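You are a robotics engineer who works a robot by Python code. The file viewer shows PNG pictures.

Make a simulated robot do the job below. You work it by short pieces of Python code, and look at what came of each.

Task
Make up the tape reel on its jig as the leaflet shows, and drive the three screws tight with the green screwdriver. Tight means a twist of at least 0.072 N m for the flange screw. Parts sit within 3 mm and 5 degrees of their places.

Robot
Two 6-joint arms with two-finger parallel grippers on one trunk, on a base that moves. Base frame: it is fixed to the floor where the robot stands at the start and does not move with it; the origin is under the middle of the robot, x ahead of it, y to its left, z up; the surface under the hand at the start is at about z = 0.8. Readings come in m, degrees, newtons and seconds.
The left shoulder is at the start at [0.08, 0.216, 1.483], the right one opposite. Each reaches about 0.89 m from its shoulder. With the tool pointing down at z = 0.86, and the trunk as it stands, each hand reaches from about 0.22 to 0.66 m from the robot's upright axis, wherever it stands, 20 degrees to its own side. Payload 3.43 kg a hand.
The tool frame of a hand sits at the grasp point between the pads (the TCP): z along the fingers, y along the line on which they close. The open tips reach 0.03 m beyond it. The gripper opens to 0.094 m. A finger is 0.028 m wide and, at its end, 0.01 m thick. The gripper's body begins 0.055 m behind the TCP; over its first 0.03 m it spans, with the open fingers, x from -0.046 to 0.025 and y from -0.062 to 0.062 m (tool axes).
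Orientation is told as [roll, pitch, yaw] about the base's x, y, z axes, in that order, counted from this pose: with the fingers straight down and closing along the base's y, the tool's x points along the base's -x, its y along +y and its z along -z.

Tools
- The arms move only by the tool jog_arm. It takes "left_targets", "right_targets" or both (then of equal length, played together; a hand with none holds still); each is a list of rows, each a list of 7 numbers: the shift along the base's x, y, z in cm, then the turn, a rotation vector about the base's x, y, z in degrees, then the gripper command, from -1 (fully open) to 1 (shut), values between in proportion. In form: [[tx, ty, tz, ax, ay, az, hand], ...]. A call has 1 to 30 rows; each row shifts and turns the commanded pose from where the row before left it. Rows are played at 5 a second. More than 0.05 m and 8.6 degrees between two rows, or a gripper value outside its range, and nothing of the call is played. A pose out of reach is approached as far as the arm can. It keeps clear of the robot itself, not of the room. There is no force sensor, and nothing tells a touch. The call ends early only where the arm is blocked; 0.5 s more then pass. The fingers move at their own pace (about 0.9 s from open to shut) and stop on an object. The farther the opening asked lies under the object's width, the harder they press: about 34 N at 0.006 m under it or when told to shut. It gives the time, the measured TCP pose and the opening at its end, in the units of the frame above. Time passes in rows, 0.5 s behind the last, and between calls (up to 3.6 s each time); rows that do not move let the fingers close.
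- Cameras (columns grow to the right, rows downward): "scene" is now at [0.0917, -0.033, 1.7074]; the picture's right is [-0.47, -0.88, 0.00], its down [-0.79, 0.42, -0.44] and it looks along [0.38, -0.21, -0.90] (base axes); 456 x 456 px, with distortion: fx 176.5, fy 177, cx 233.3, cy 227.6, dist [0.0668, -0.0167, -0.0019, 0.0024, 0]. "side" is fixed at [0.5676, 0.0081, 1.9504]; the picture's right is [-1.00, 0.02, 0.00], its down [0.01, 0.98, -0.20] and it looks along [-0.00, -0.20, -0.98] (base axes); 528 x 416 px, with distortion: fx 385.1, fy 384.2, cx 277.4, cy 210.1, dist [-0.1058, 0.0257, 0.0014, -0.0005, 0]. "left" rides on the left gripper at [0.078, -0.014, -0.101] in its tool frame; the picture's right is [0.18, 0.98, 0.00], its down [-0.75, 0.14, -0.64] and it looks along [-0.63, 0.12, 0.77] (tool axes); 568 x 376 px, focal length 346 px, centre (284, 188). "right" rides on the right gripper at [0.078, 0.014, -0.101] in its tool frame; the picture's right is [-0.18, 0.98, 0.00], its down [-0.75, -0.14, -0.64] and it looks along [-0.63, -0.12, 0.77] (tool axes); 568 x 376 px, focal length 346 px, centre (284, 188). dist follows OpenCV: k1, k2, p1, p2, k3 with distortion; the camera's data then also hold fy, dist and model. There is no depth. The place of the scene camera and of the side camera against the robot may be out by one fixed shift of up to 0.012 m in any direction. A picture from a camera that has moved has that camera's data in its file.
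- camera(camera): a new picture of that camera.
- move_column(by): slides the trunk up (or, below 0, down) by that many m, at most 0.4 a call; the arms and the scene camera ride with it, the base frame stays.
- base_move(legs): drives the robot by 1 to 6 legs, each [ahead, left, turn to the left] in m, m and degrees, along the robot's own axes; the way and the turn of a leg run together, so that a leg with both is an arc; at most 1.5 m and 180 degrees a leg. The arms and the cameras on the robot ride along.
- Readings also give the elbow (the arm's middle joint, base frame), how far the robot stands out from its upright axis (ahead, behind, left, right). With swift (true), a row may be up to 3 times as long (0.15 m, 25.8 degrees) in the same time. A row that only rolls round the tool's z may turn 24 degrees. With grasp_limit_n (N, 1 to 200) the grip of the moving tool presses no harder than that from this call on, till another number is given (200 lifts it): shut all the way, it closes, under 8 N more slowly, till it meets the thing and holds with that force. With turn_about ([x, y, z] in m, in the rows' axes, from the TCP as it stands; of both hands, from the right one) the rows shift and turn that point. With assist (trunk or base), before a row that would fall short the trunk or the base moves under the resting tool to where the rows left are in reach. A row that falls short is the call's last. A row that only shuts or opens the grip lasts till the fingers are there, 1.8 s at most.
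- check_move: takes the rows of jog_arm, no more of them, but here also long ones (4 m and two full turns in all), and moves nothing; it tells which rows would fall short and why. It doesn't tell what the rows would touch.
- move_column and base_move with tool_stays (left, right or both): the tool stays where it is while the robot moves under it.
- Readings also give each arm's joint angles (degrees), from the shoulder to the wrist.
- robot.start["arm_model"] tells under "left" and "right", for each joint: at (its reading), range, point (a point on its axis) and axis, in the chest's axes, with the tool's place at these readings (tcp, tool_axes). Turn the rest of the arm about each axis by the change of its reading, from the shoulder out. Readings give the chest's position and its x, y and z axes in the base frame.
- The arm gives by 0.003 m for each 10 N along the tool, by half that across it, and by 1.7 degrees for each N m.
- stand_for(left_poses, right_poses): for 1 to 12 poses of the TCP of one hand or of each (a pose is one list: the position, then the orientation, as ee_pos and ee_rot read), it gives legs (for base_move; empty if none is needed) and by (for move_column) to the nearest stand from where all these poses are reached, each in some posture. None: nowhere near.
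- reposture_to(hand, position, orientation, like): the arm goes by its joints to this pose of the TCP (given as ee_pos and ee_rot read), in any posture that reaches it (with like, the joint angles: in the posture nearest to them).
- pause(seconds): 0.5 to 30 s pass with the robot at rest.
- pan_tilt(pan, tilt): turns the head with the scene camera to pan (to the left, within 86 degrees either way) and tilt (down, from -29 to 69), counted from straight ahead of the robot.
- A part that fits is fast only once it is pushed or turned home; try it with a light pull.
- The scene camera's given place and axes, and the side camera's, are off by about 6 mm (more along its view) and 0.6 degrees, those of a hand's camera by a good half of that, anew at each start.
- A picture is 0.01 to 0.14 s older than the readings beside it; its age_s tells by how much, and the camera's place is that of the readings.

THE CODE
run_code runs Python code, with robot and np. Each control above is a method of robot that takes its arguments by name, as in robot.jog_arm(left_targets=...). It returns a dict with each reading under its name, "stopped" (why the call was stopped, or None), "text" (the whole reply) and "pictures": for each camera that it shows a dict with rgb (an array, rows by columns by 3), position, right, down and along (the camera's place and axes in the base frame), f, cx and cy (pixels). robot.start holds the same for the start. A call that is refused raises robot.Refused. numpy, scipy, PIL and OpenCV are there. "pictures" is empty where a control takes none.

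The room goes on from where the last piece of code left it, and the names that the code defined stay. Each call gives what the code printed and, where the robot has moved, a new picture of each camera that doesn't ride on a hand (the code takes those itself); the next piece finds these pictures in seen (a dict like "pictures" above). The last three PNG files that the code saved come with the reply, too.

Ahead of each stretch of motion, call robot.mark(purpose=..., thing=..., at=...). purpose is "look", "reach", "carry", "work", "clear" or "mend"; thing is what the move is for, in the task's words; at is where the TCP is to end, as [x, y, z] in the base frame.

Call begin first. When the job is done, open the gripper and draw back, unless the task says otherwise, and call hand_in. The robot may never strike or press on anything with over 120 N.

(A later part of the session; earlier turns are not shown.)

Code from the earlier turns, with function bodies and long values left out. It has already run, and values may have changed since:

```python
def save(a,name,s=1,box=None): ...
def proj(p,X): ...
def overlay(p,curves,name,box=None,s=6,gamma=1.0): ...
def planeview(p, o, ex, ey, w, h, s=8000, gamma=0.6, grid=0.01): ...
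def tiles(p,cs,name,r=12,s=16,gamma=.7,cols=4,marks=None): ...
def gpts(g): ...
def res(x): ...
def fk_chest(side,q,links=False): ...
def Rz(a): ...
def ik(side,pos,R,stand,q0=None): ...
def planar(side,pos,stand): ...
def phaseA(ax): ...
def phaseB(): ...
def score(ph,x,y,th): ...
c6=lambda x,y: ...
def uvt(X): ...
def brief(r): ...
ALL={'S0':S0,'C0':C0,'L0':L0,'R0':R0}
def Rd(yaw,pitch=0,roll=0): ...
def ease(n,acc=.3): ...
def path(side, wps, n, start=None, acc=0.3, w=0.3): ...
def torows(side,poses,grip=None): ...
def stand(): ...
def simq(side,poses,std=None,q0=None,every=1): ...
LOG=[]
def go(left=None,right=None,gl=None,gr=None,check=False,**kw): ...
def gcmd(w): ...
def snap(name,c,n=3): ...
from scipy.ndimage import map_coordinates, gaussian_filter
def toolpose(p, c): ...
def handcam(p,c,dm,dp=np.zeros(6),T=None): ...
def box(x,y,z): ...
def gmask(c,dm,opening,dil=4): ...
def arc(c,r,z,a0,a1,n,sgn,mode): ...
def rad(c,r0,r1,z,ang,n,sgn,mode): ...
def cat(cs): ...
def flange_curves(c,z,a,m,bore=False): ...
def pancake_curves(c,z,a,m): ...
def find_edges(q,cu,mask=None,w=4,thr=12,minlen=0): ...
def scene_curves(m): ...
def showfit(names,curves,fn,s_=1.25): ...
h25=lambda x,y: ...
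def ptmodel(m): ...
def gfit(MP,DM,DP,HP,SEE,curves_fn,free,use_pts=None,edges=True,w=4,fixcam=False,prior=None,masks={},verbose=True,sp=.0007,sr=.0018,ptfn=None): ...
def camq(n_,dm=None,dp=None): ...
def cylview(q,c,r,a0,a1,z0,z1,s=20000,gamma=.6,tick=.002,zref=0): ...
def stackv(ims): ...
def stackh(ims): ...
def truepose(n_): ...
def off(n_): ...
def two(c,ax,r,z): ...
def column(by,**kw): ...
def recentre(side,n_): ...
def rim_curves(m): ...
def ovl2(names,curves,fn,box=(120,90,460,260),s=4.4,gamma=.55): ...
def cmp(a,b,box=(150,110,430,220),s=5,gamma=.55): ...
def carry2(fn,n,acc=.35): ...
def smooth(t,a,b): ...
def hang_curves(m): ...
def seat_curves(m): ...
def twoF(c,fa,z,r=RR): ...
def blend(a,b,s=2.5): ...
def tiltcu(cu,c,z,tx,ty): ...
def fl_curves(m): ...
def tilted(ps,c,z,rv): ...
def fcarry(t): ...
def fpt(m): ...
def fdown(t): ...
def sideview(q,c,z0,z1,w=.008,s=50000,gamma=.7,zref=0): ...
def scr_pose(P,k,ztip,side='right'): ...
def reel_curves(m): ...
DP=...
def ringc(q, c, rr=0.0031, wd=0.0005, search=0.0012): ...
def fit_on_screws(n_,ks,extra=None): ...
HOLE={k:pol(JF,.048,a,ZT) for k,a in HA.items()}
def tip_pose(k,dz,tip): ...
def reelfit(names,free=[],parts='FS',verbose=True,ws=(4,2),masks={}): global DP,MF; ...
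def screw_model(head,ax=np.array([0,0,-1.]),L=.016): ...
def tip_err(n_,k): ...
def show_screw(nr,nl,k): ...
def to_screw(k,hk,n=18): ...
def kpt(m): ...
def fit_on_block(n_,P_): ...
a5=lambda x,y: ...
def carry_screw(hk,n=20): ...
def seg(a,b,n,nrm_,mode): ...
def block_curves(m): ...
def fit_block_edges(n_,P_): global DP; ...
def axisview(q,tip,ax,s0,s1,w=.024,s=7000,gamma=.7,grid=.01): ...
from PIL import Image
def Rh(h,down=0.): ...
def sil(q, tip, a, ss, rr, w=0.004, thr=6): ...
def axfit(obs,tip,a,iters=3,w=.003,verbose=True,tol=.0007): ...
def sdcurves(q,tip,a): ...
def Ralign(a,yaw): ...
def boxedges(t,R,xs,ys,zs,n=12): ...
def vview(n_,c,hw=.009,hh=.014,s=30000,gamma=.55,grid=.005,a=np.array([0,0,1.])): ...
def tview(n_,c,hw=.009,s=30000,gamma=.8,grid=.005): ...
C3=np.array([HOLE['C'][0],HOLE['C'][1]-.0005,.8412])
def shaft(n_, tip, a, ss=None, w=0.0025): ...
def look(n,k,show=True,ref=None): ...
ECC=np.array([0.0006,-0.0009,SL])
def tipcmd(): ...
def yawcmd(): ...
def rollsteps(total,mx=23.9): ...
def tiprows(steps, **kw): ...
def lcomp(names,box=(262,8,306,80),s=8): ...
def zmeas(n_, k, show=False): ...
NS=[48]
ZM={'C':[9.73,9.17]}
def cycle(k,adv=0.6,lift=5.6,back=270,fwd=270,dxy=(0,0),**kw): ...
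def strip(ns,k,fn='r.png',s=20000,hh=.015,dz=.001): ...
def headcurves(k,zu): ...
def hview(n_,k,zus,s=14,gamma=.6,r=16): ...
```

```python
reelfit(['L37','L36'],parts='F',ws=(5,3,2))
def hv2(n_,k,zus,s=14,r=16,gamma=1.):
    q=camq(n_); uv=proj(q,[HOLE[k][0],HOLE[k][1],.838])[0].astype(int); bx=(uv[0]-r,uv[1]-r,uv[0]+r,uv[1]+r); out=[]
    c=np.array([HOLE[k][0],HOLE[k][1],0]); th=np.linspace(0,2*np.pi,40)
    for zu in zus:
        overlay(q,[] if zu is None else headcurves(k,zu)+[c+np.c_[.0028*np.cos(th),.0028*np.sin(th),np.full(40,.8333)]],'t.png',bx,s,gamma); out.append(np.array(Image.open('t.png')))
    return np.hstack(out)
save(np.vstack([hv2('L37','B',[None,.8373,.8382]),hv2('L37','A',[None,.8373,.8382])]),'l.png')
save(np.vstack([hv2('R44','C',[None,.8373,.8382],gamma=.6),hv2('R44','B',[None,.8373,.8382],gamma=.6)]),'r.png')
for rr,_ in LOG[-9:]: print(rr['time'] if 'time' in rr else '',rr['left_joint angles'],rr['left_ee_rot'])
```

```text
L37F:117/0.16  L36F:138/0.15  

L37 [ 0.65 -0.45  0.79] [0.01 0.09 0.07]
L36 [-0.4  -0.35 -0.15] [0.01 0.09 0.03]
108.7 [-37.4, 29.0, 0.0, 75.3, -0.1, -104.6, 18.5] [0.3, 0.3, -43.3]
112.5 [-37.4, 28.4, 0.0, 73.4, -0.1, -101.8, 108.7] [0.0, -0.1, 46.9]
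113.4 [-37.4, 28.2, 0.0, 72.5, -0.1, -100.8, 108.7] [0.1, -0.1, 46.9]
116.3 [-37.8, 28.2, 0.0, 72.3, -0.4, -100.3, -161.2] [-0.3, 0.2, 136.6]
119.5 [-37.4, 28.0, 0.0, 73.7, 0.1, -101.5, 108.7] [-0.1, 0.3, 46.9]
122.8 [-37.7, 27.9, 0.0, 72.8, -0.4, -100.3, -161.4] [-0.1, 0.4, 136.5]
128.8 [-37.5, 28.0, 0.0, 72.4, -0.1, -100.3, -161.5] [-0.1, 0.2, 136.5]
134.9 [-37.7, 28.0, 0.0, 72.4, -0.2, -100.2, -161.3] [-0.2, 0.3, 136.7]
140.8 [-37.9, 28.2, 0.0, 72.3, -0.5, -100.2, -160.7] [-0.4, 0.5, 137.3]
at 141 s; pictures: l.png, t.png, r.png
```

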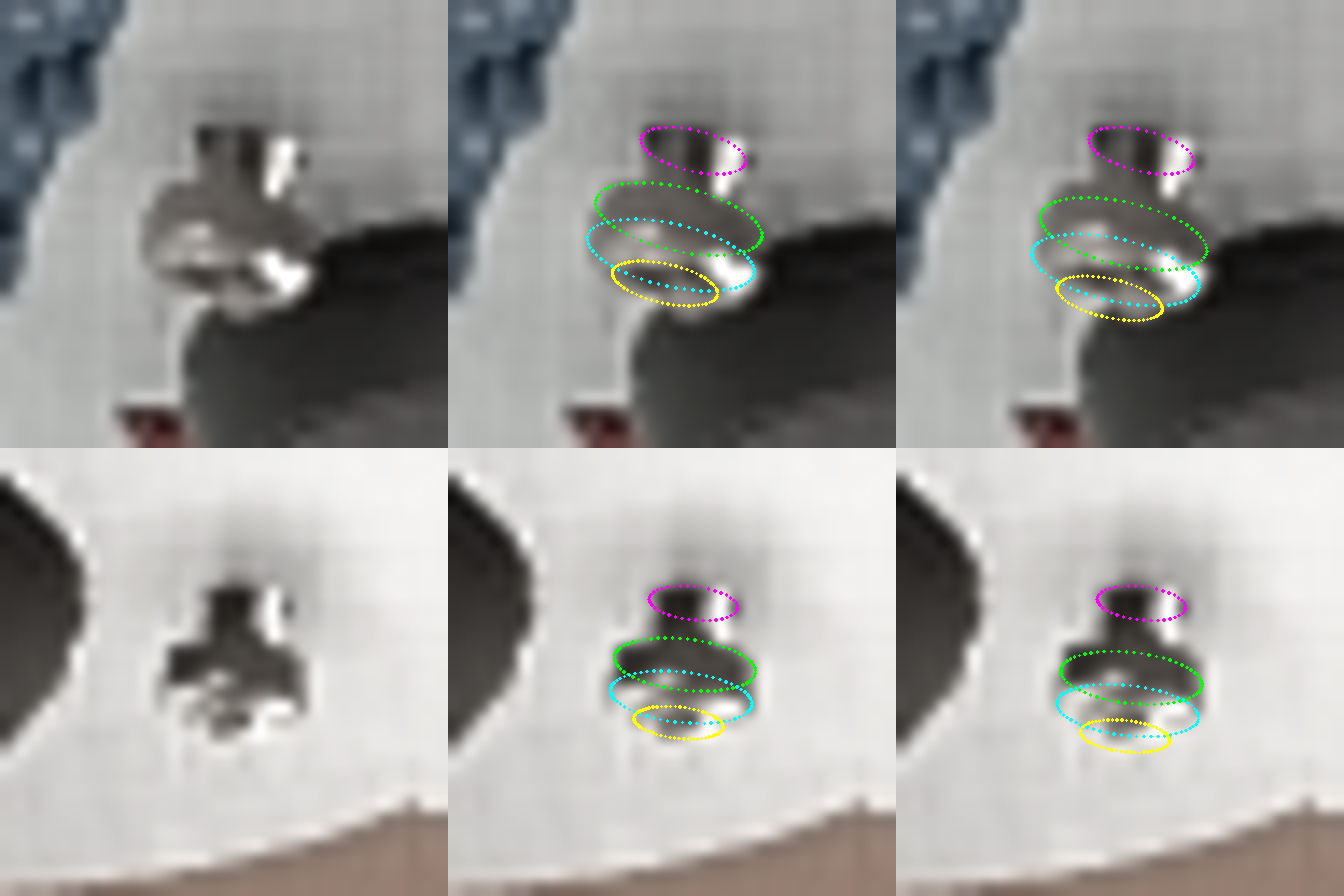

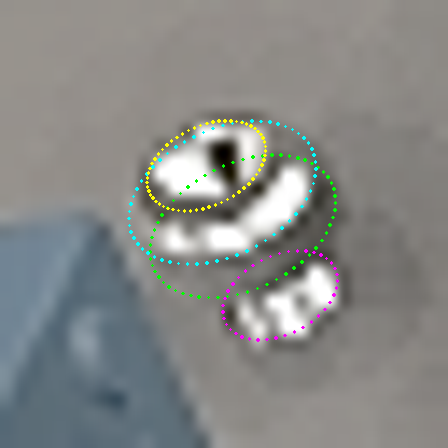

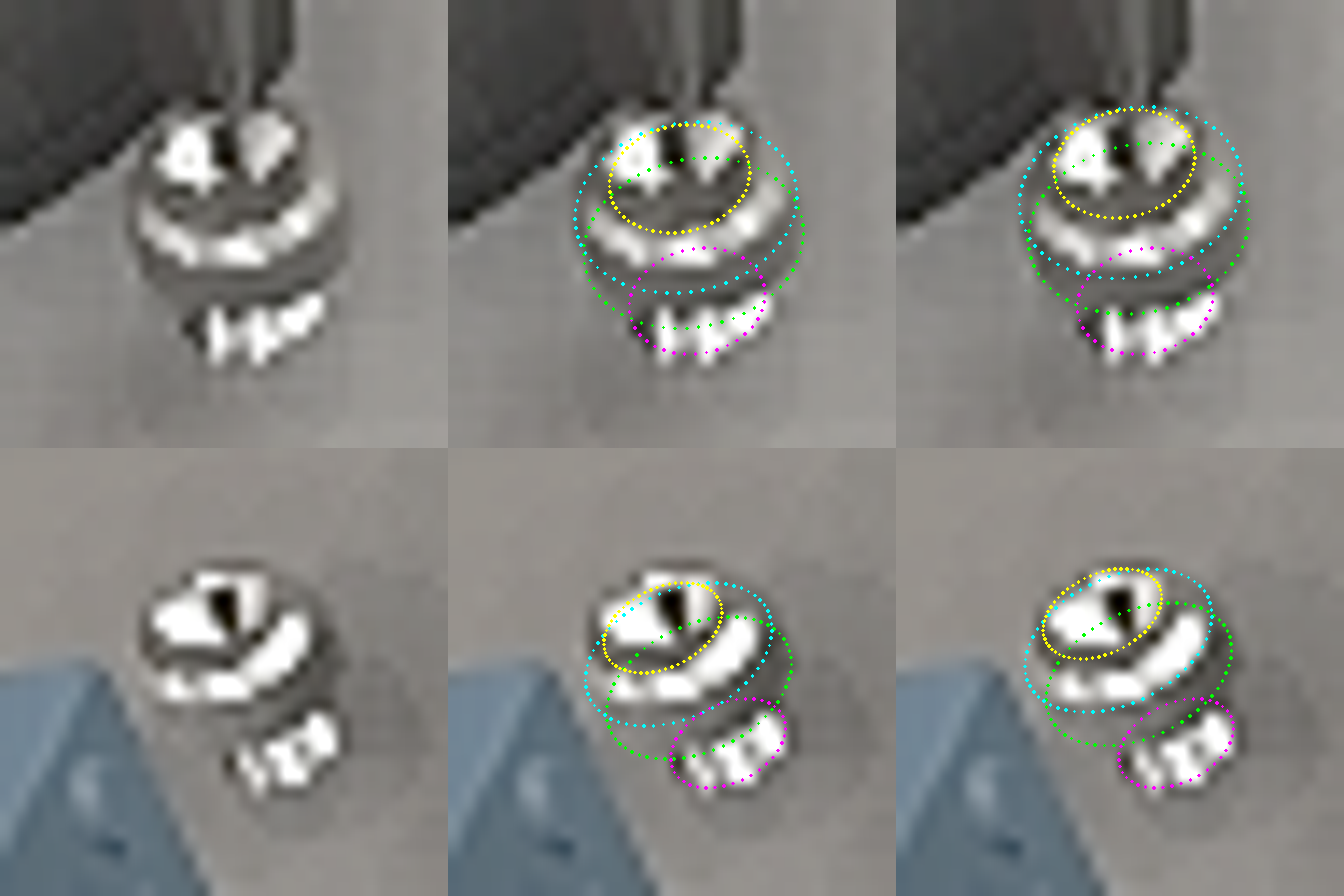

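```python
r=tiprows([(0,0,3.8,0),(0,0,2.2,0)]+[(0,0,0,d) for d in rollsteps(274)])
NS[0]+=1; n=NS[0]; look(n,'C',show=False)
def freetip(n,k):
    c=np.array([HOLE[k][0]+.00006,HOLE[k][1]-.0005,.8412]); tl,Rl=truepose('L%d'%n); T=tl+Rl@ECC
    e=np.cross([0,0,1.],camq('R%d'%n)['position']-c); e/=np.linalg.norm(e); d=np.cross([0,0,1.],e)
    print('free tip - screw (mm)',((T-c)*1000).round(2),'lateral %.2f depth %.2f'%((T-c)@e*1000,(T-c)@d*1000),'chrome',round(zmeas('R%d'%n,k),2),'chrome-z',round(zmeas('R%d'%n,k)-(T-c)[2]*1000,2))
    return (T-c)*1000
for m in(44,47,n): freetip(m,'C')
strip([44,47,51,n],'C',dz=.003); lcomp(['L44','L47','L51','L%d'%n])
```

```text
t 144.2 stopped None
  left [0.5113, -0.2959, 1.0199] [0.2, 0.3, 51.0] open 0.0303 [-37.1, 28.3, 0.0, 72.6, 0.3, -100.9, 112.6]  read-cmd mm [ 2.8  1.5 -0.9] deg [-0.11  0.34 -0.  ]
  right [0.4705, -0.338, 0.8854] [-0.3, 75.1, -133.3] open 0.0937 [20.9, 14.7, 0.0, 37.8, 76.7, -82.8, 53.1]  read-cmd mm [ 2.4  0.2 -3.1] deg [ 0.13 -0.01 -0.01]
  base [0.1011, 0.0029, -24.4] chest [0.1005, -0.0002, 1.5025]
L off [ 2.89  0.76 -1.51] [-0.05  0.35  0.03] axis at tip - screw mm [ 0.26  0.87 -1.94]
  R52 shaft lateral 0.49 0.11 21 [ 0.79 -0.61  0.  ]
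  L52 shaft lateral 0.67 0.49 17 [ 0.89 -0.46  0.  ]
free tip - screw (mm) [ 0.17 -0.74  3.43] lateral 0.59 depth -0.48 chrome 16.83 chrome-z 13.4
free tip - screw (mm) [-1.   -0.45  1.53] lateral -0.52 depth -0.96 chrome 14.48 chrome-z 12.95
free tip - screw (mm) [ 0.58 -0.16 -1.94] lateral 0.56 depth 0.23 chrome 11.73 chrome-z 13.67
at 144 s; pictures: scene, side, r.png, l.png
```

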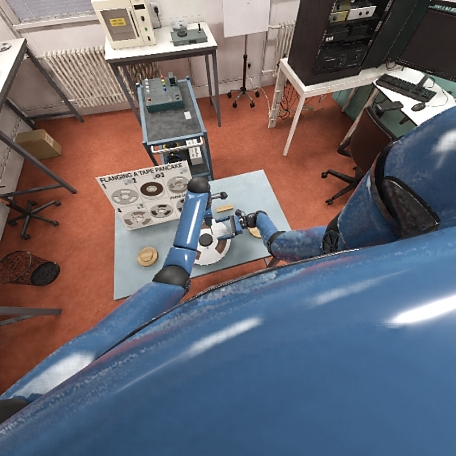

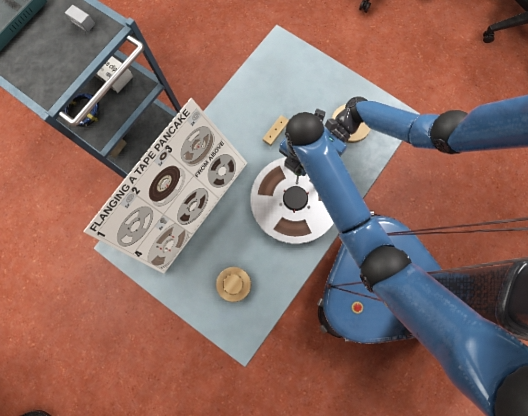

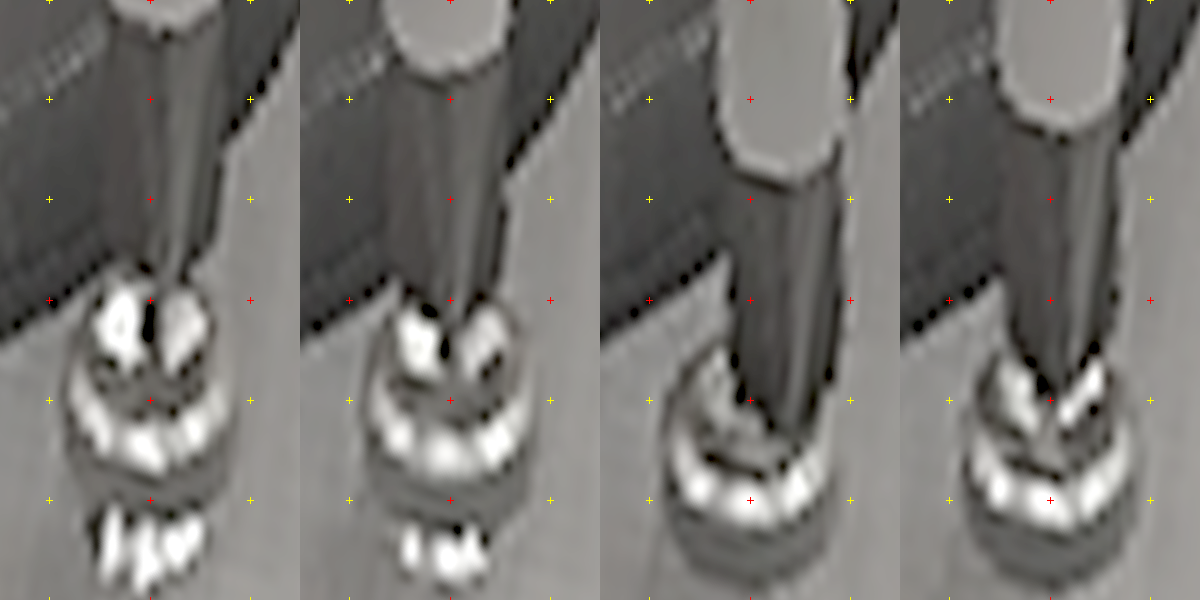

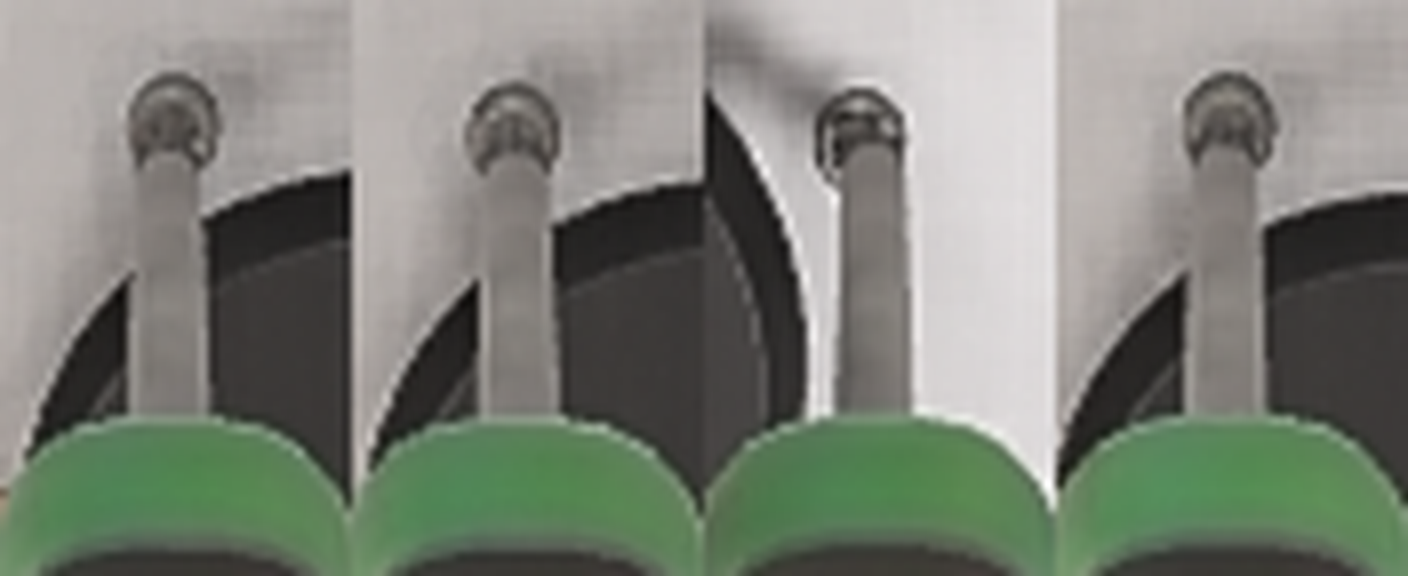

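```python
def tv(n_,k,z,hw=.006,s=45000,gamma=.9):
    c=np.array([HOLE[k][0]+.00006,HOLE[k][1]-.0005,z]); q=camq(n_); e=np.cross([0,0,1.],q['position']-c); e/=np.linalg.norm(e); d=np.cross([0,0,1.],e)
    return planeview(q,c,e,-d,hw,hw,s,gamma,.003)
save(np.vstack([np.hstack([tv('R43','C',.8421),tv('R44','C',.8421),tv('R47','C',.8415)]),np.hstack([tv('R51','C',.839),tv('R52','C',.839),tv('R52','B',.8421)])]),'r.png')
```

```text
at 144 s; pictures: r.png
```

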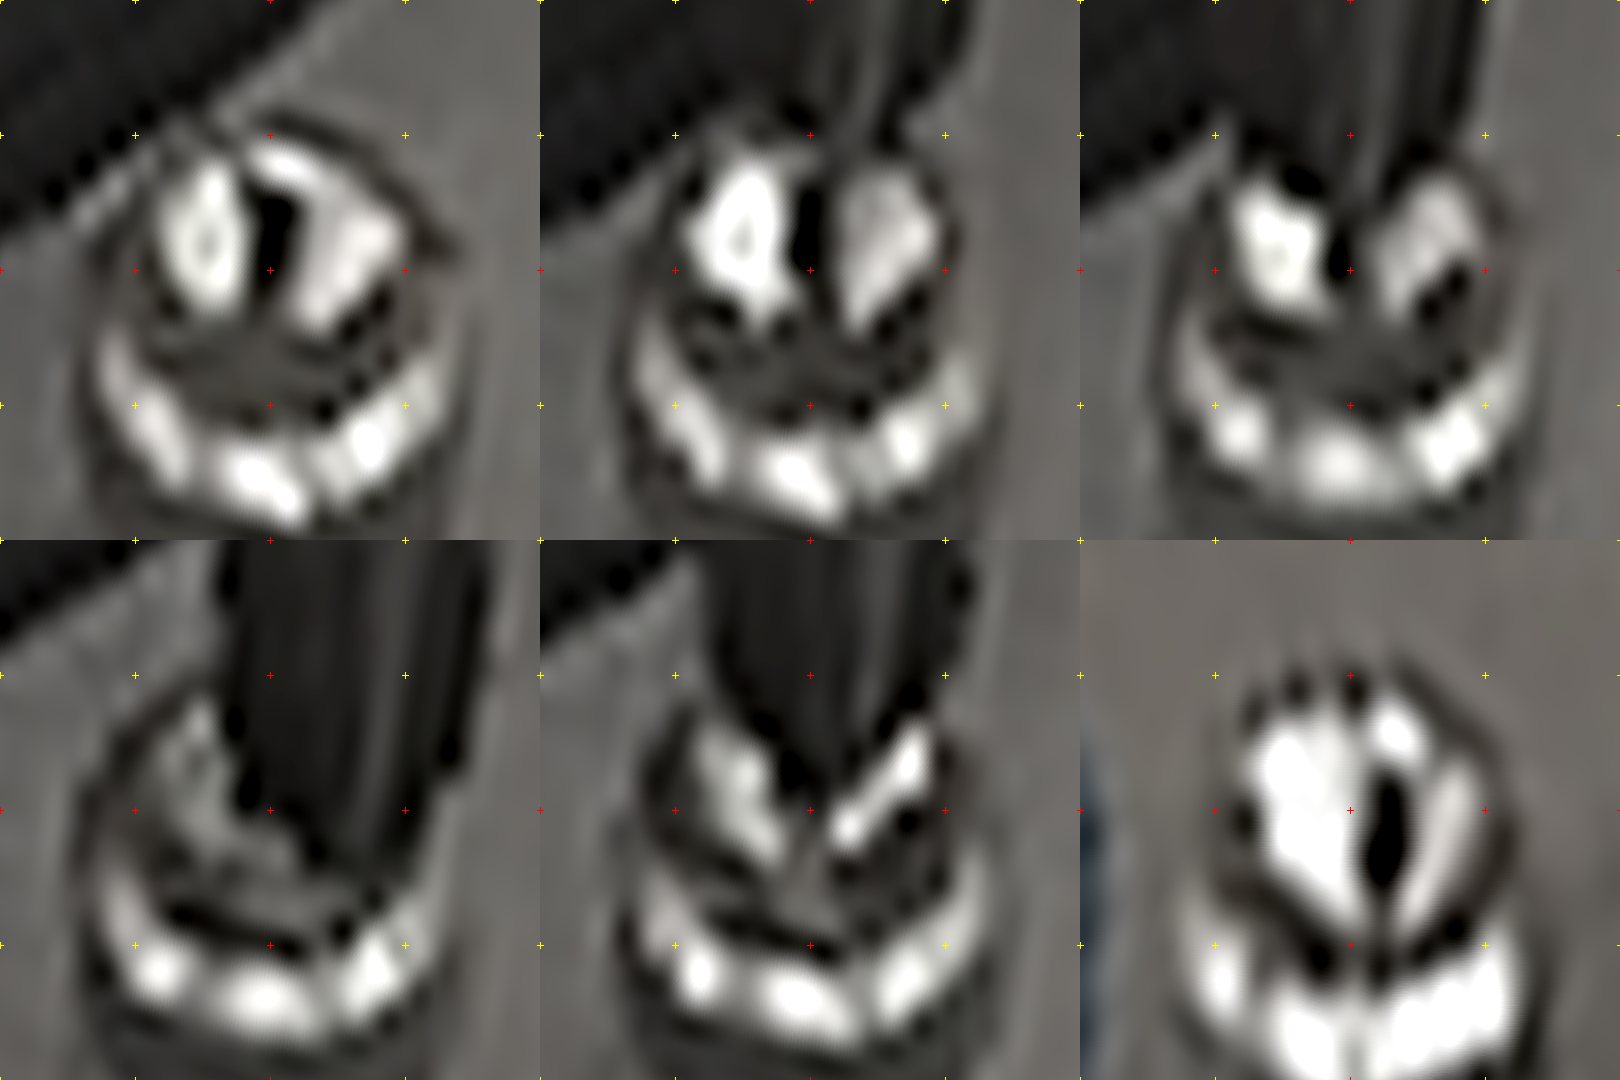

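```python
def drive(k,plunge,dxy=(0,0),fwd=274,**kw):
    r=tiprows([(dxy[0],dxy[1],-plunge*.3,0),(0,0,-plunge*.4,0),(0,0,-plunge*.3,0)]+[(0,0,0,d) for d in rollsteps(-fwd)],**kw)
    NS[0]+=1; look(NS[0],k,show=False); z=zmeas('R%d'%NS[0],k); print('  chrome',round(z,2)); return r,z
r,z=drive('C',5.5,(-0.4,0.1))
strip([48,50,52,NS[0]],'C'); lcomp(['L48','L50','L%d'%NS[0]])
```

```text
t 147.8 stopped None
  left [0.5083, -0.2963, 1.0153] [-0.2, 0.5, 136.9] open 0.0303 [-37.7, 27.6, 0.0, 72.7, -0.4, -100.0, -161.1]  read-cmd mm [0.9 2.3 0. ] deg [-0.2 -0.5 -0.1]
  right [0.4708, -0.3375, 0.8869] [-0.4, 75.1, -133.3] open 0.0937 [20.9, 14.7, 0.0, 37.8, 76.7, -82.8, 53.0]  read-cmd mm [ 2.7  0.7 -1.6] deg [0.14 0.01 0.09]
  base [0.1011, 0.0029, -24.4] chest [0.1007, -0.0001, 1.5025]
L off [ 0.37  1.55 -0.51] [-0.08 -0.43  0.25] axis at tip - screw mm [-0.94  0.41 -6.44]
  R53 shaft lateral -0.45 0.17 22 [ 0.79 -0.61  0.  ]
  L53 shaft lateral -0.06 0.04 8 [ 0.55  0.84 -0.  ]
  chrome 6.81
at 148 s; pictures: scene, side, r.png, l.png
```

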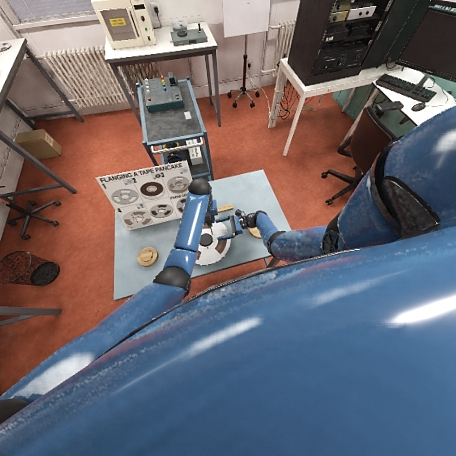

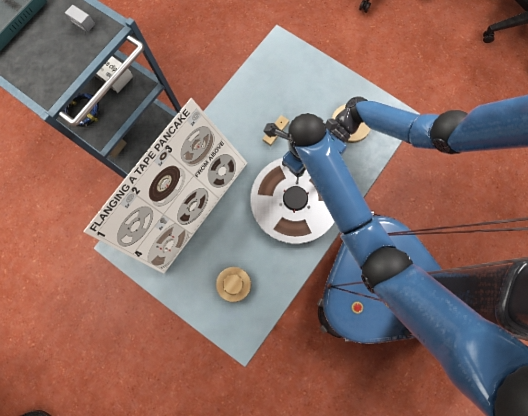

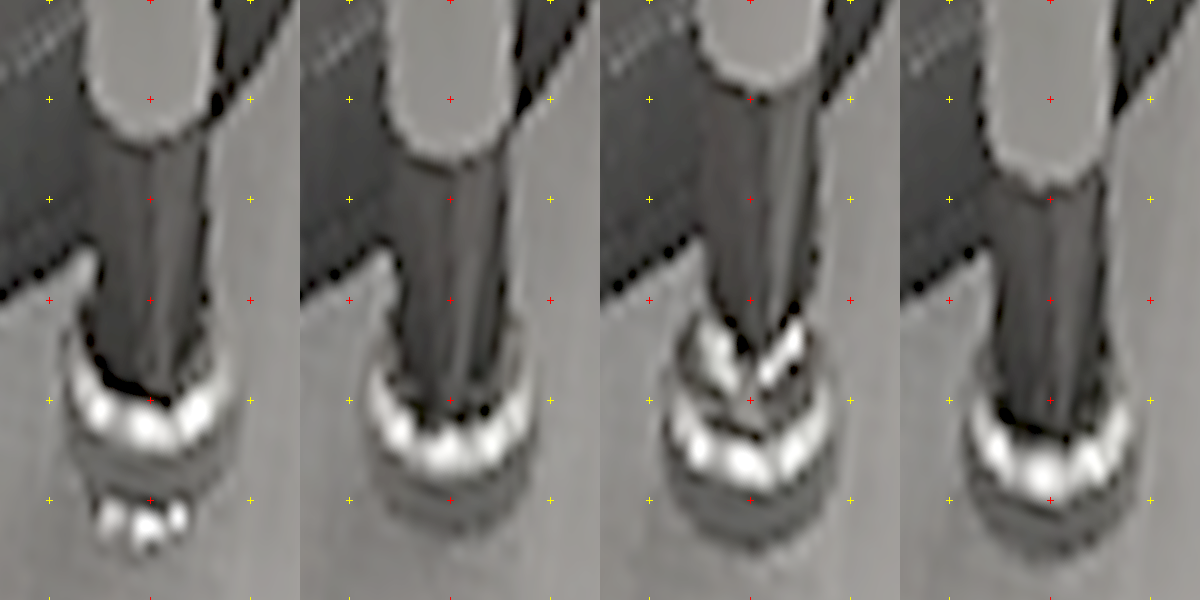

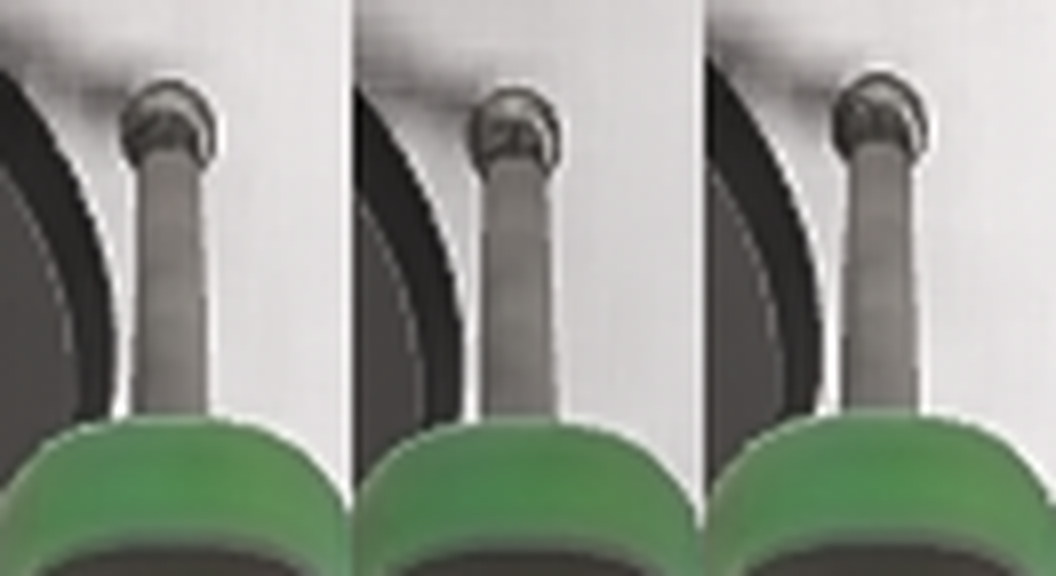

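```python
def rewind(k,lift=6.0,back=274):
    r=tiprows([(0,0,lift*.62,0),(0,0,lift*.38,0)]+[(0,0,0,d) for d in rollsteps(back)])
    NS[0]+=1; look(NS[0],k,show=False); return freetip(NS[0],k)
def corr(t,g=.75,dead=.35):
    v=-np.array(t[:2]); return tuple(v*g) if np.linalg.norm(v)>dead else (0,0)
t=rewind('C')
bott=6.81-13.5   # bottomed tip height against 0.8412, mm
pl_=t[2]-bott+1.4; print('plunge',pl_,corr(t))
assert np.linalg.norm(t[:2])<2 and 4<pl_<8
r,z=drive('C',pl_,corr(t))
strip([53,54,NS[0]],'C'); lcomp(['L53','L54','L%d'%NS[0]])
```

```text
t 151.1 stopped None
  left [0.5089, -0.2984, 1.0204] [0.1, -0.1, 50.9] open 0.0303 [-37.5, 28.2, 0.0, 72.8, 0.0, -101.2, 112.8]  read-cmd mm [ 0.8 -1.1 -0.9] deg [ 0.14  0.01 -0.1 ]
  right [0.4707, -0.3376, 0.8869] [-0.4, 75.1, -133.3] open 0.0937 [20.9, 14.7, 0.0, 37.8, 76.7, -82.8, 53.0]  read-cmd mm [ 2.6  0.6 -1.6] deg [0.14 0.01 0.09]
  base [0.1011, 0.0029, -24.4] chest [0.1005, -0.0004, 1.5025]
L off [ 0.55 -0.19 -1.13] [ 0.18  0.09 -0.11] axis at tip - screw mm [-1.67  0.76 -1.07]
  R54 shaft lateral -1.31 0.04 22 [ 0.79 -0.61  0.  ]
  L54 shaft lateral -1.4 0.03 13 [ 0.87 -0.49  0.  ]
free tip - screw (mm) [-1.35 -0.28 -1.07] lateral -0.90 depth -1.05 chrome 10.92 chrome-z 11.99
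plunge 7.019734604658504 (np.float64(1.0134372105387313), np.float64(0.20676660718067785))
t 154.7 stopped None
  left [0.5099, -0.2966, 1.0141] [0.2, 0.4, 136.8] open 0.0303 [-37.5, 27.7, 0.0, 72.5, 0.0, -99.8, -161.3]  read-cmd mm [ 1.5  1.8 -0.1] deg [-0.42 -0.16 -0.2 ]
  right [0.4707, -0.3375, 0.8871] [-0.3, 75.1, -133.3] open 0.0937 [20.9, 14.7, 0.0, 37.8, 76.7, -82.8, 53.1]  read-cmd mm [ 2.6  0.7 -1.4] deg [ 0.13 -0.01 -0.01]
  base [0.1011, 0.0029, -24.4] chest [0.1004, -0.0001, 1.5025]
L off [ 0.23  1.71 -0.67] [-0.3  -0.18  0.06] axis at tip - screw mm [-0.87  0.08 -7.62]
  R55 shaft lateral -0.28 0.13 22 [ 0.79 -0.61  0.  ]
  L55 shaft lateral 0.28 0.04 11 [ 0.53  0.85 -0.  ]
  chrome 6.36
at 155 s; pictures: scene, side, r.png, l.png
```

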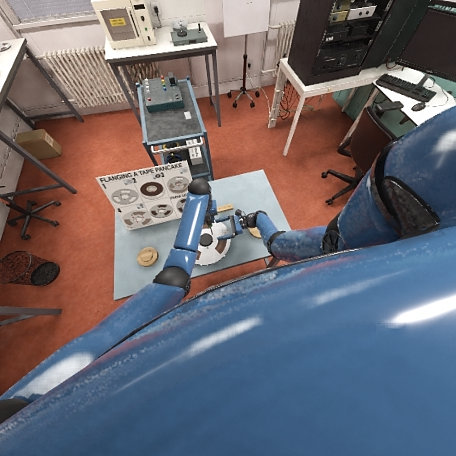

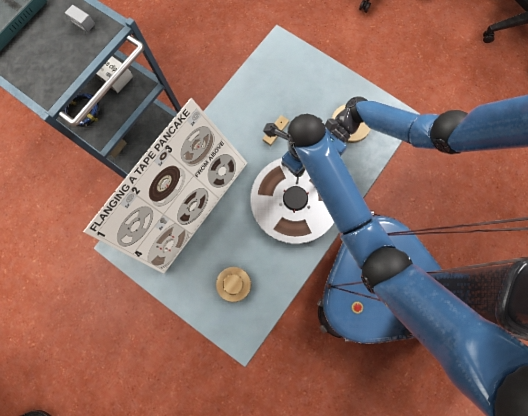

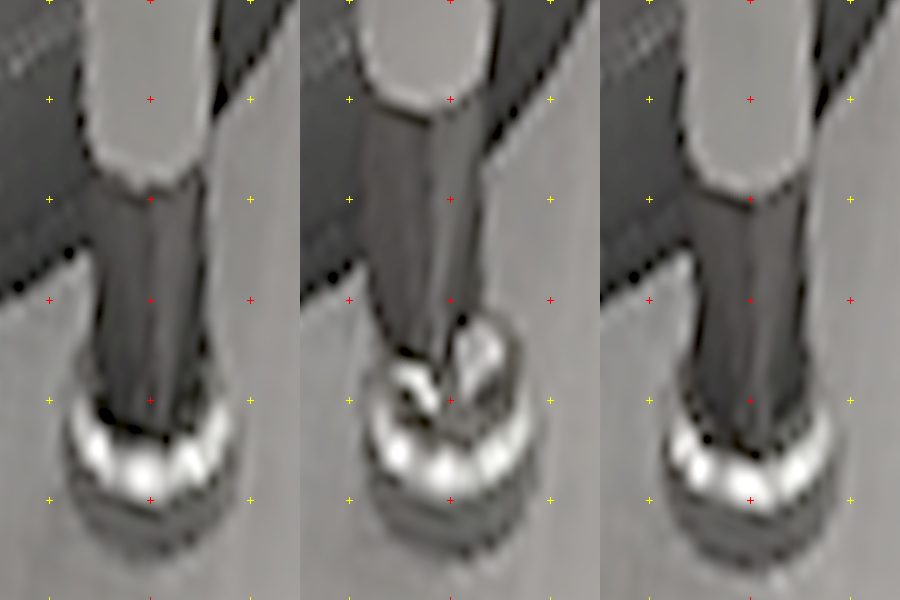

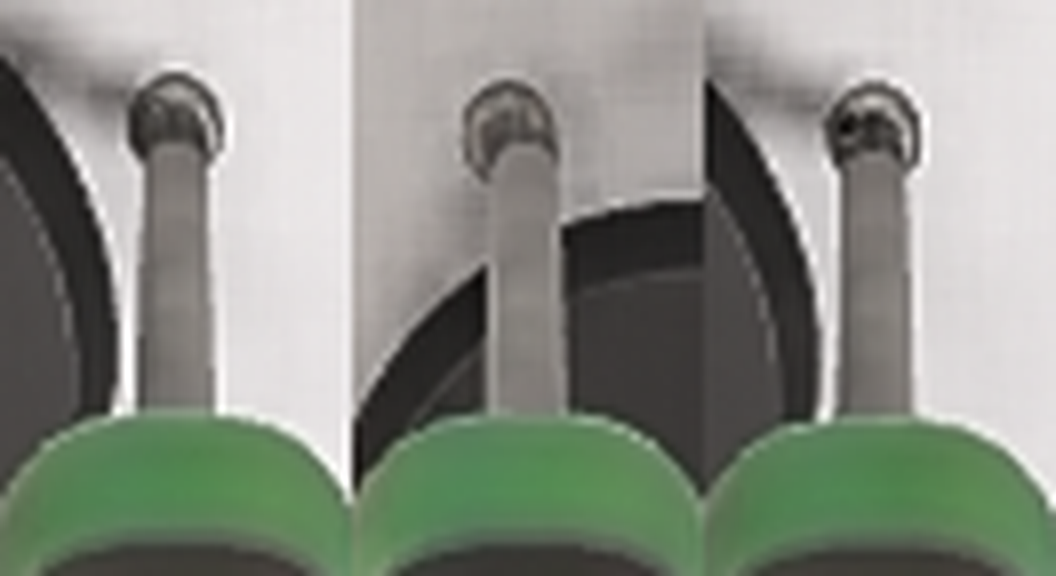

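```python
t=rewind('C',lift=6.2)
n0=NS[0]
# lateral from the shaft itself, depth from the pose
def bestoff(n,k,t):
    c=np.array([HOLE[k][0]+.00006,HOLE[k][1]-.0005,.8412]); m,sd,nn,e,sm=shaft('R%d'%n,c-[0,0,.003],np.array([0,0,1.])); d=np.cross([0,0,1.],e)
    return e*(m+.1)+d*(np.array(t)@d)+[0,0,t[2]]
t=bestoff(n0,'C',t); print('tip',t.round(2))
bott=6.2-13.5; pl_=t[2]-bott+1.8; print('plunge',pl_,corr(t))
assert np.linalg.norm(t[:2])<2.2 and 4<pl_<9
r,z=drive('C',pl_,corr(t),fwd=49,grasp_limit_n=10)
strip([55,n0,NS[0]],'C'); lcomp(['L55','L%d'%n0,'L%d'%NS[0]],box=(225,8,345,250),s=4)
```

```text
t 158.1 stopped None
  left [0.512, -0.2967, 1.0204] [0.3, 0.1, 50.9] open 0.0303 [-37.2, 28.4, 0.0, 72.5, 0.2, -101.1, 112.6]  read-cmd mm [ 2.9  0.4 -0. ] deg [ 0.11  0.3  -0.1 ]
  right [0.4706, -0.3376, 0.887] [-0.3, 75.1, -133.3] open 0.0937 [20.9, 14.7, 0.0, 37.8, 76.7, -82.8, 53.0]  read-cmd mm [ 2.5  0.6 -1.5] deg [ 0.13 -0.01 -0.01]
  base [0.1011, 0.0029, -24.4] chest [0.1004, -0.0002, 1.5025]
L off [ 2.48  0.2  -0.49] [0.14 0.3  0.02] axis at tip - screw mm [ 0.62  1.23 -1.25]
  R56 shaft lateral 0.43 0.25 22 [ 0.79 -0.61  0.  ]
  L56 shaft lateral 0.61 0.11 20 [ 0.89 -0.46  0.  ]
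free tip - screw (mm) [ 0.94  0.19 -1.25] lateral 0.62 depth 0.73 chrome 13.0 chrome-z 14.25
tip [ 0.87  0.25 -1.25]
plunge 7.8482560551735885 (np.float64(-0.6497422899236672), np.float64(-0.18718705030559663))
t 159.7 stopped None
  left [0.5094, -0.2963, 1.0118] [-0.1, 0.3, 2.1] open 0.0305 [-37.3, 28.1, 0.0, 71.8, 0.2, -99.9, 63.9]  read-cmd mm [ 0.   1.1 -0.8] deg [-0.11  0.3   0.1 ]
  right [0.4706, -0.3375, 0.8871] [-0.3, 75.1, -133.3] open 0.0937 [20.9, 14.7, 0.0, 37.7, 76.7, -82.8, 53.0]  read-cmd mm [ 2.5  0.7 -1.4] deg [ 0.13 -0.01 -0.01]
  base [0.1011, 0.0029, -24.4] chest [0.1002, -0.0001, 1.5025]
L off [0.26 0.49 0.99] [-0.06  0.18  0.47] axis at tip - screw mm [-0.98  0.58 -7.61]
  R57 shaft lateral -0.34 0.15 22 [ 0.79 -0.62  0.  ]
  L57 shaft lateral -0.39 0.06 22 [ 0.21 -0.98  0.  ]
  chrome 6.32
at 160 s; pictures: scene, side, r.png, l.png
```

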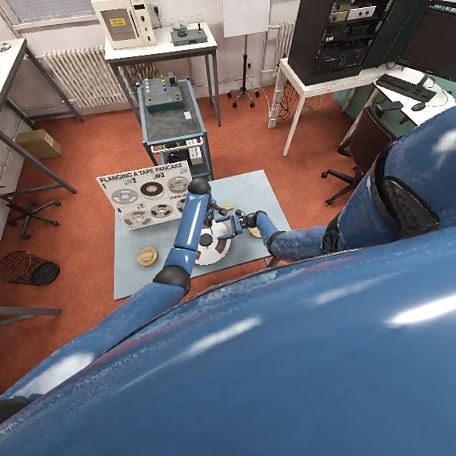

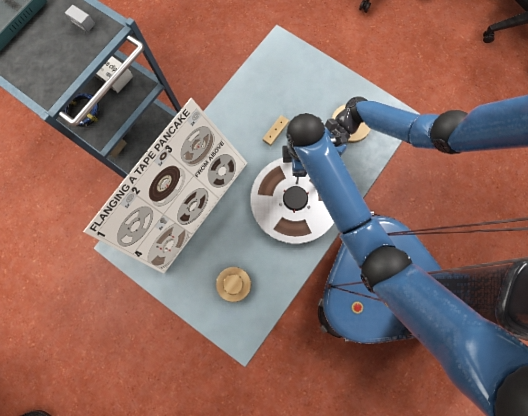

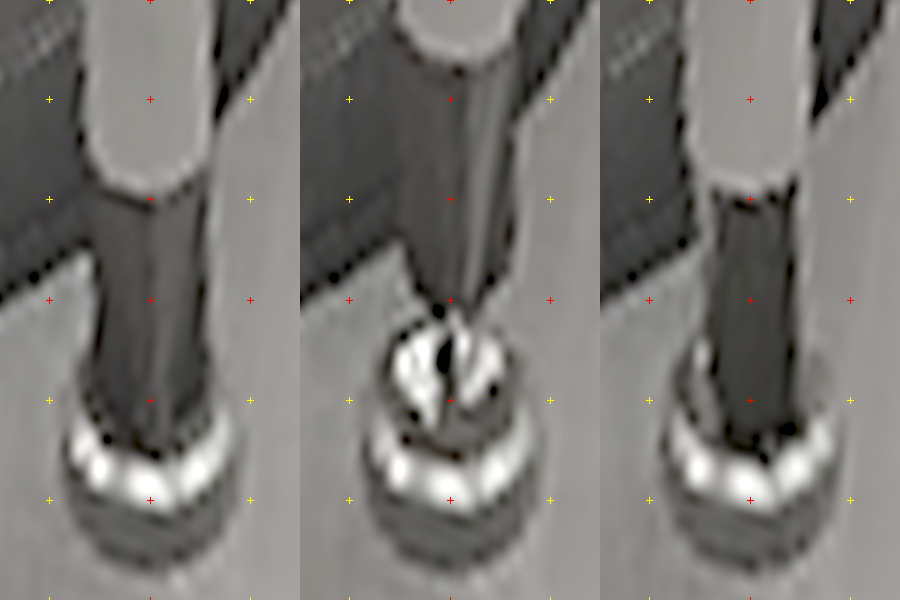

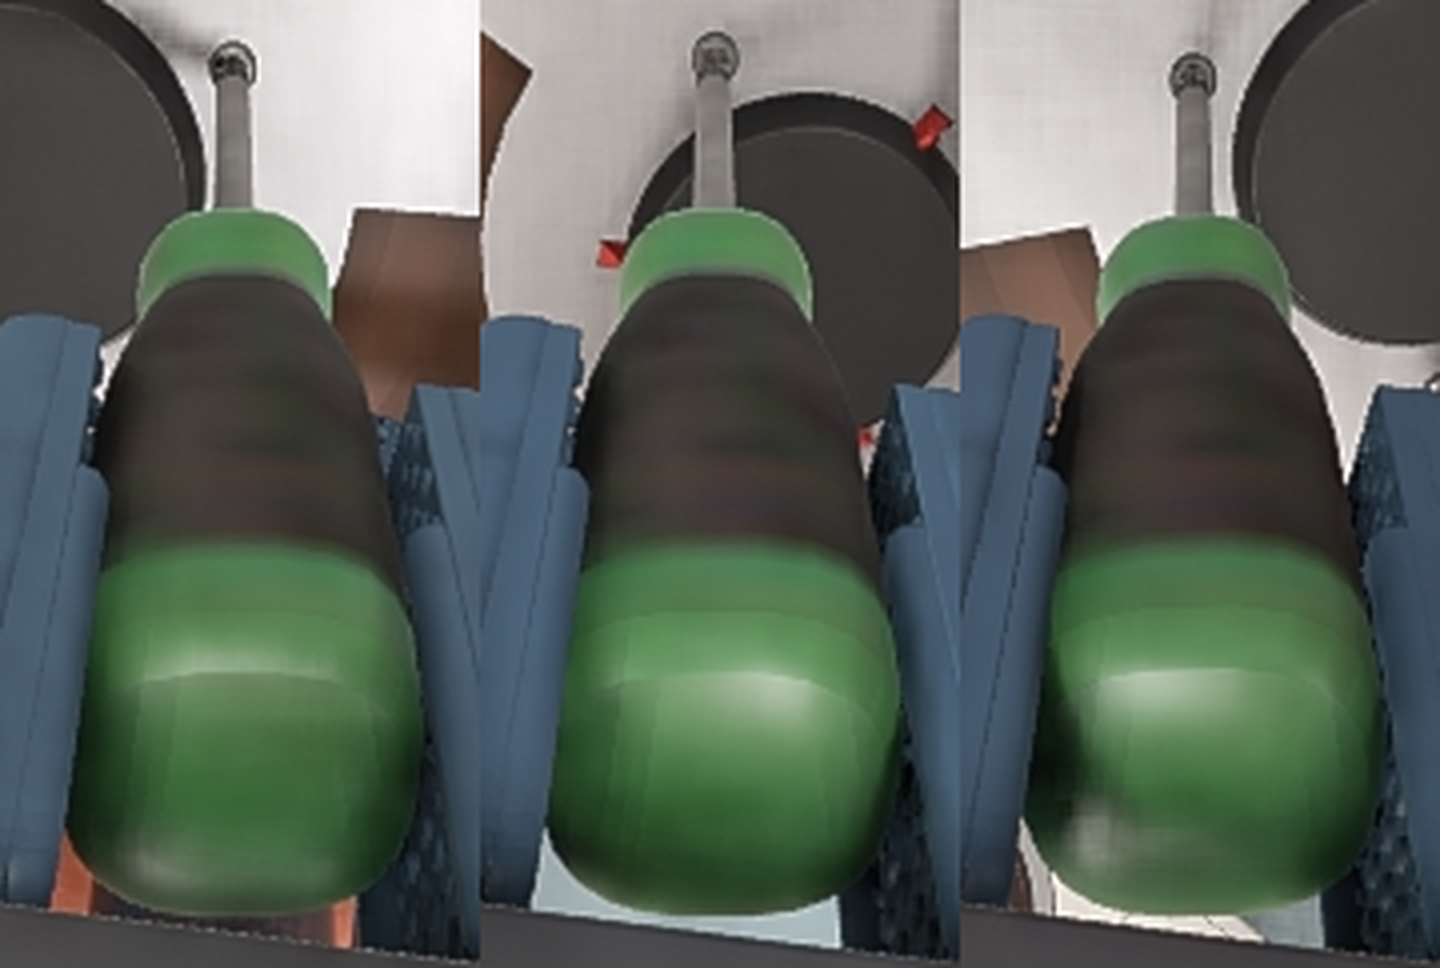

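```python
def turn(k,deg,dz=0,**kw):
    n=int(np.ceil(deg/23.9)); st=([(0,0,-dz,0)] if dz else [])+[(0,0,0,-deg/n)]*n
    r=tiprows(st,**kw); NS[0]+=1; look(NS[0],k,show=False); z=zmeas('R%d'%NS[0],k); print('  chrome',round(z,2)); return r,z
def show(ns,k):
    strip(ns,k); lcomp(['L%d'%n for n in ns],box=(225,8,345,250),s=3.2)
r,z=turn('C',45)
show([55,57,NS[0]],'C')
```

```text
t 160.6 stopped None
  left [0.5107, -0.2977, 1.0132] [0.2, 0.2, -42.5] open 0.0309 [-37.4, 28.5, 0.0, 71.2, -0.1, -99.8, 19.3]  read-cmd mm [0.9 0.4 0.6] deg [0.28 0.01 0.5 ]
  right [0.4705, -0.3373, 0.8871] [-0.3, 75.1, -133.3] open 0.0937 [20.9, 14.7, 0.0, 37.7, 76.7, -82.8, 53.0]  read-cmd mm [ 2.4  0.9 -1.4] deg [ 0.13 -0.01 -0.01]
  base [0.1011, 0.0029, -24.4] chest [0.1002, 0.0001, 1.5025]
L off [0.74 0.35 0.82] [0.18 0.11 0.79] axis at tip - screw mm [ 0.18  0.51 -7.78]
  R58 shaft lateral 0.01 0.06 22 [ 0.79 -0.62  0.  ]
  L58 shaft lateral -0.09 0.05 22 [-0.53 -0.85  0.  ]
  chrome 6.4
at 161 s; pictures: scene, side, r.png, l.png
```

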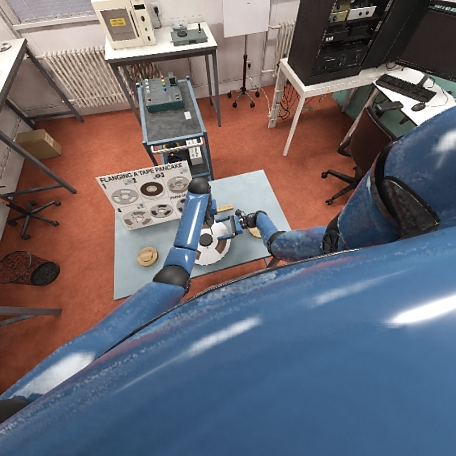

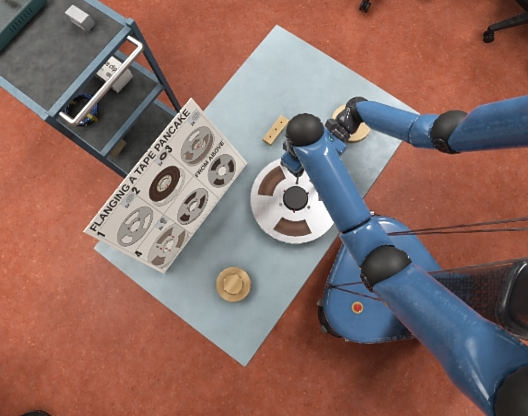

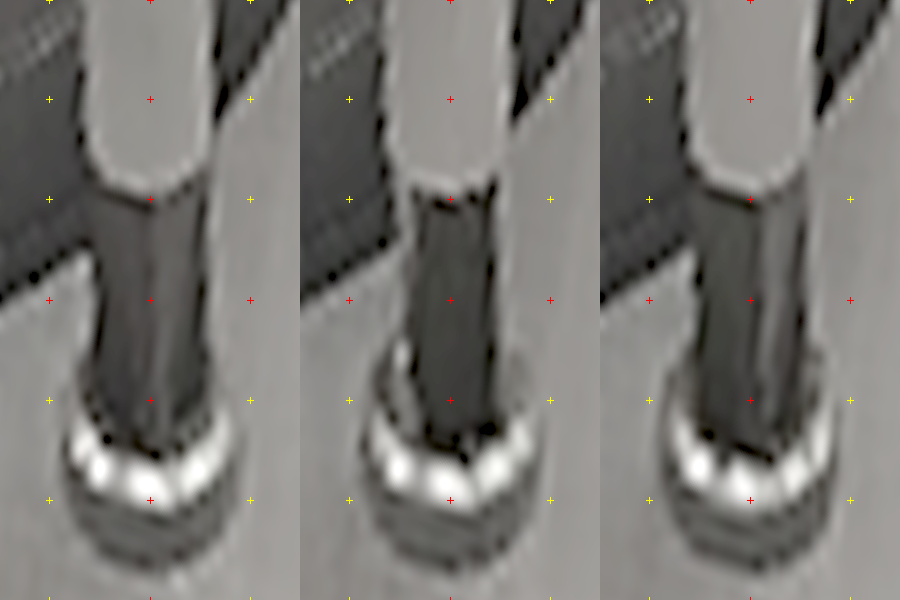

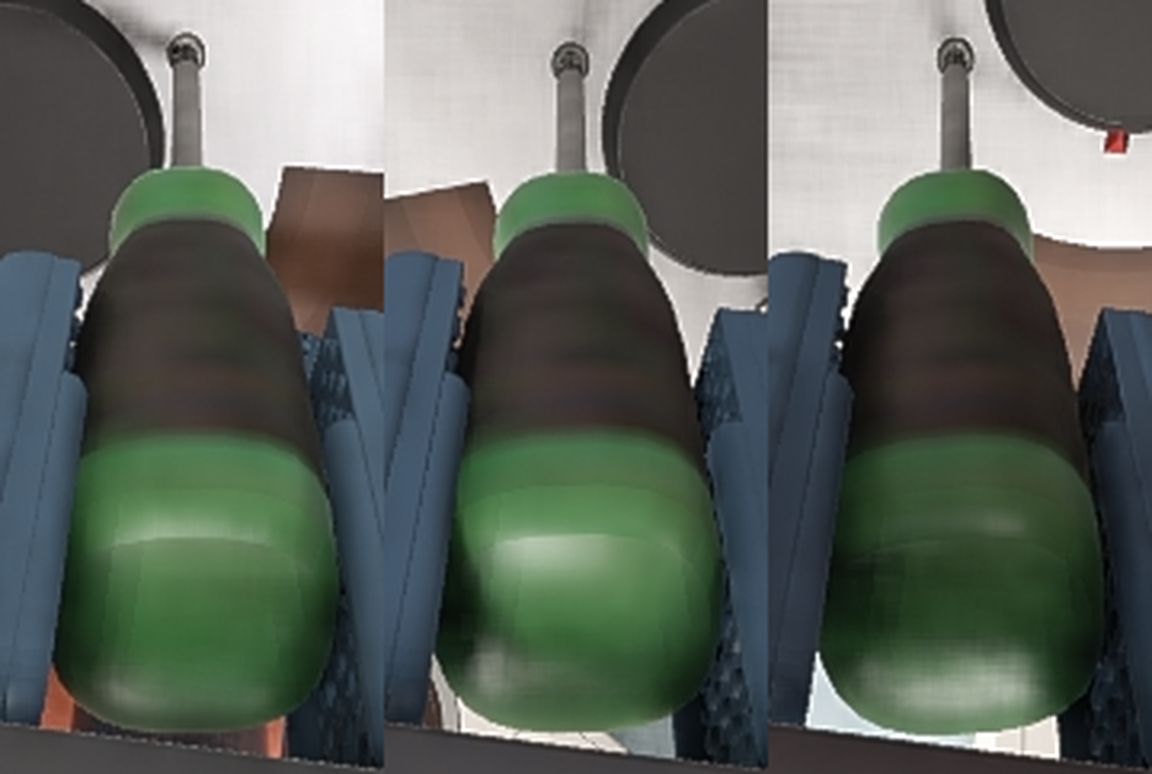

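```python
def tipstrip(ns,k,fn='r.png'):
    c=np.array([HOLE[k][0]+.00006,HOLE[k][1]-.0005,.8412]); ims=[]
    for n in ns:
        a=vview('R%d'%n,c+[0,0,.001],hw=.005,hh=.011,s=32000,gamma=1,grid=.0025).astype(float); ims.append(np.clip((a-10)*3.2,0,255).astype(np.uint8))
    save(np.hstack(ims),fn)
def facets(ns,fn='l.png',box=(235,135,340,242),s=4.5):
    ims=[]
    for n in ns:
        g=np.log(ALL['L%d'%n]['rgb'].astype(float)[...,1]+8); g=gaussian_filter(g,.7)-gaussian_filter(g,2.2)
        ims.append(np.clip(128+g[box[1]:box[3],box[0]:box[2]]*3500,0,255).astype(np.uint8))
    save(np.hstack(ims),fn,s)
tipstrip([48,53,55,56,58],'C'); facets([43,56,58])
```

```text
at 161 s; pictures: r.png, l.png
```

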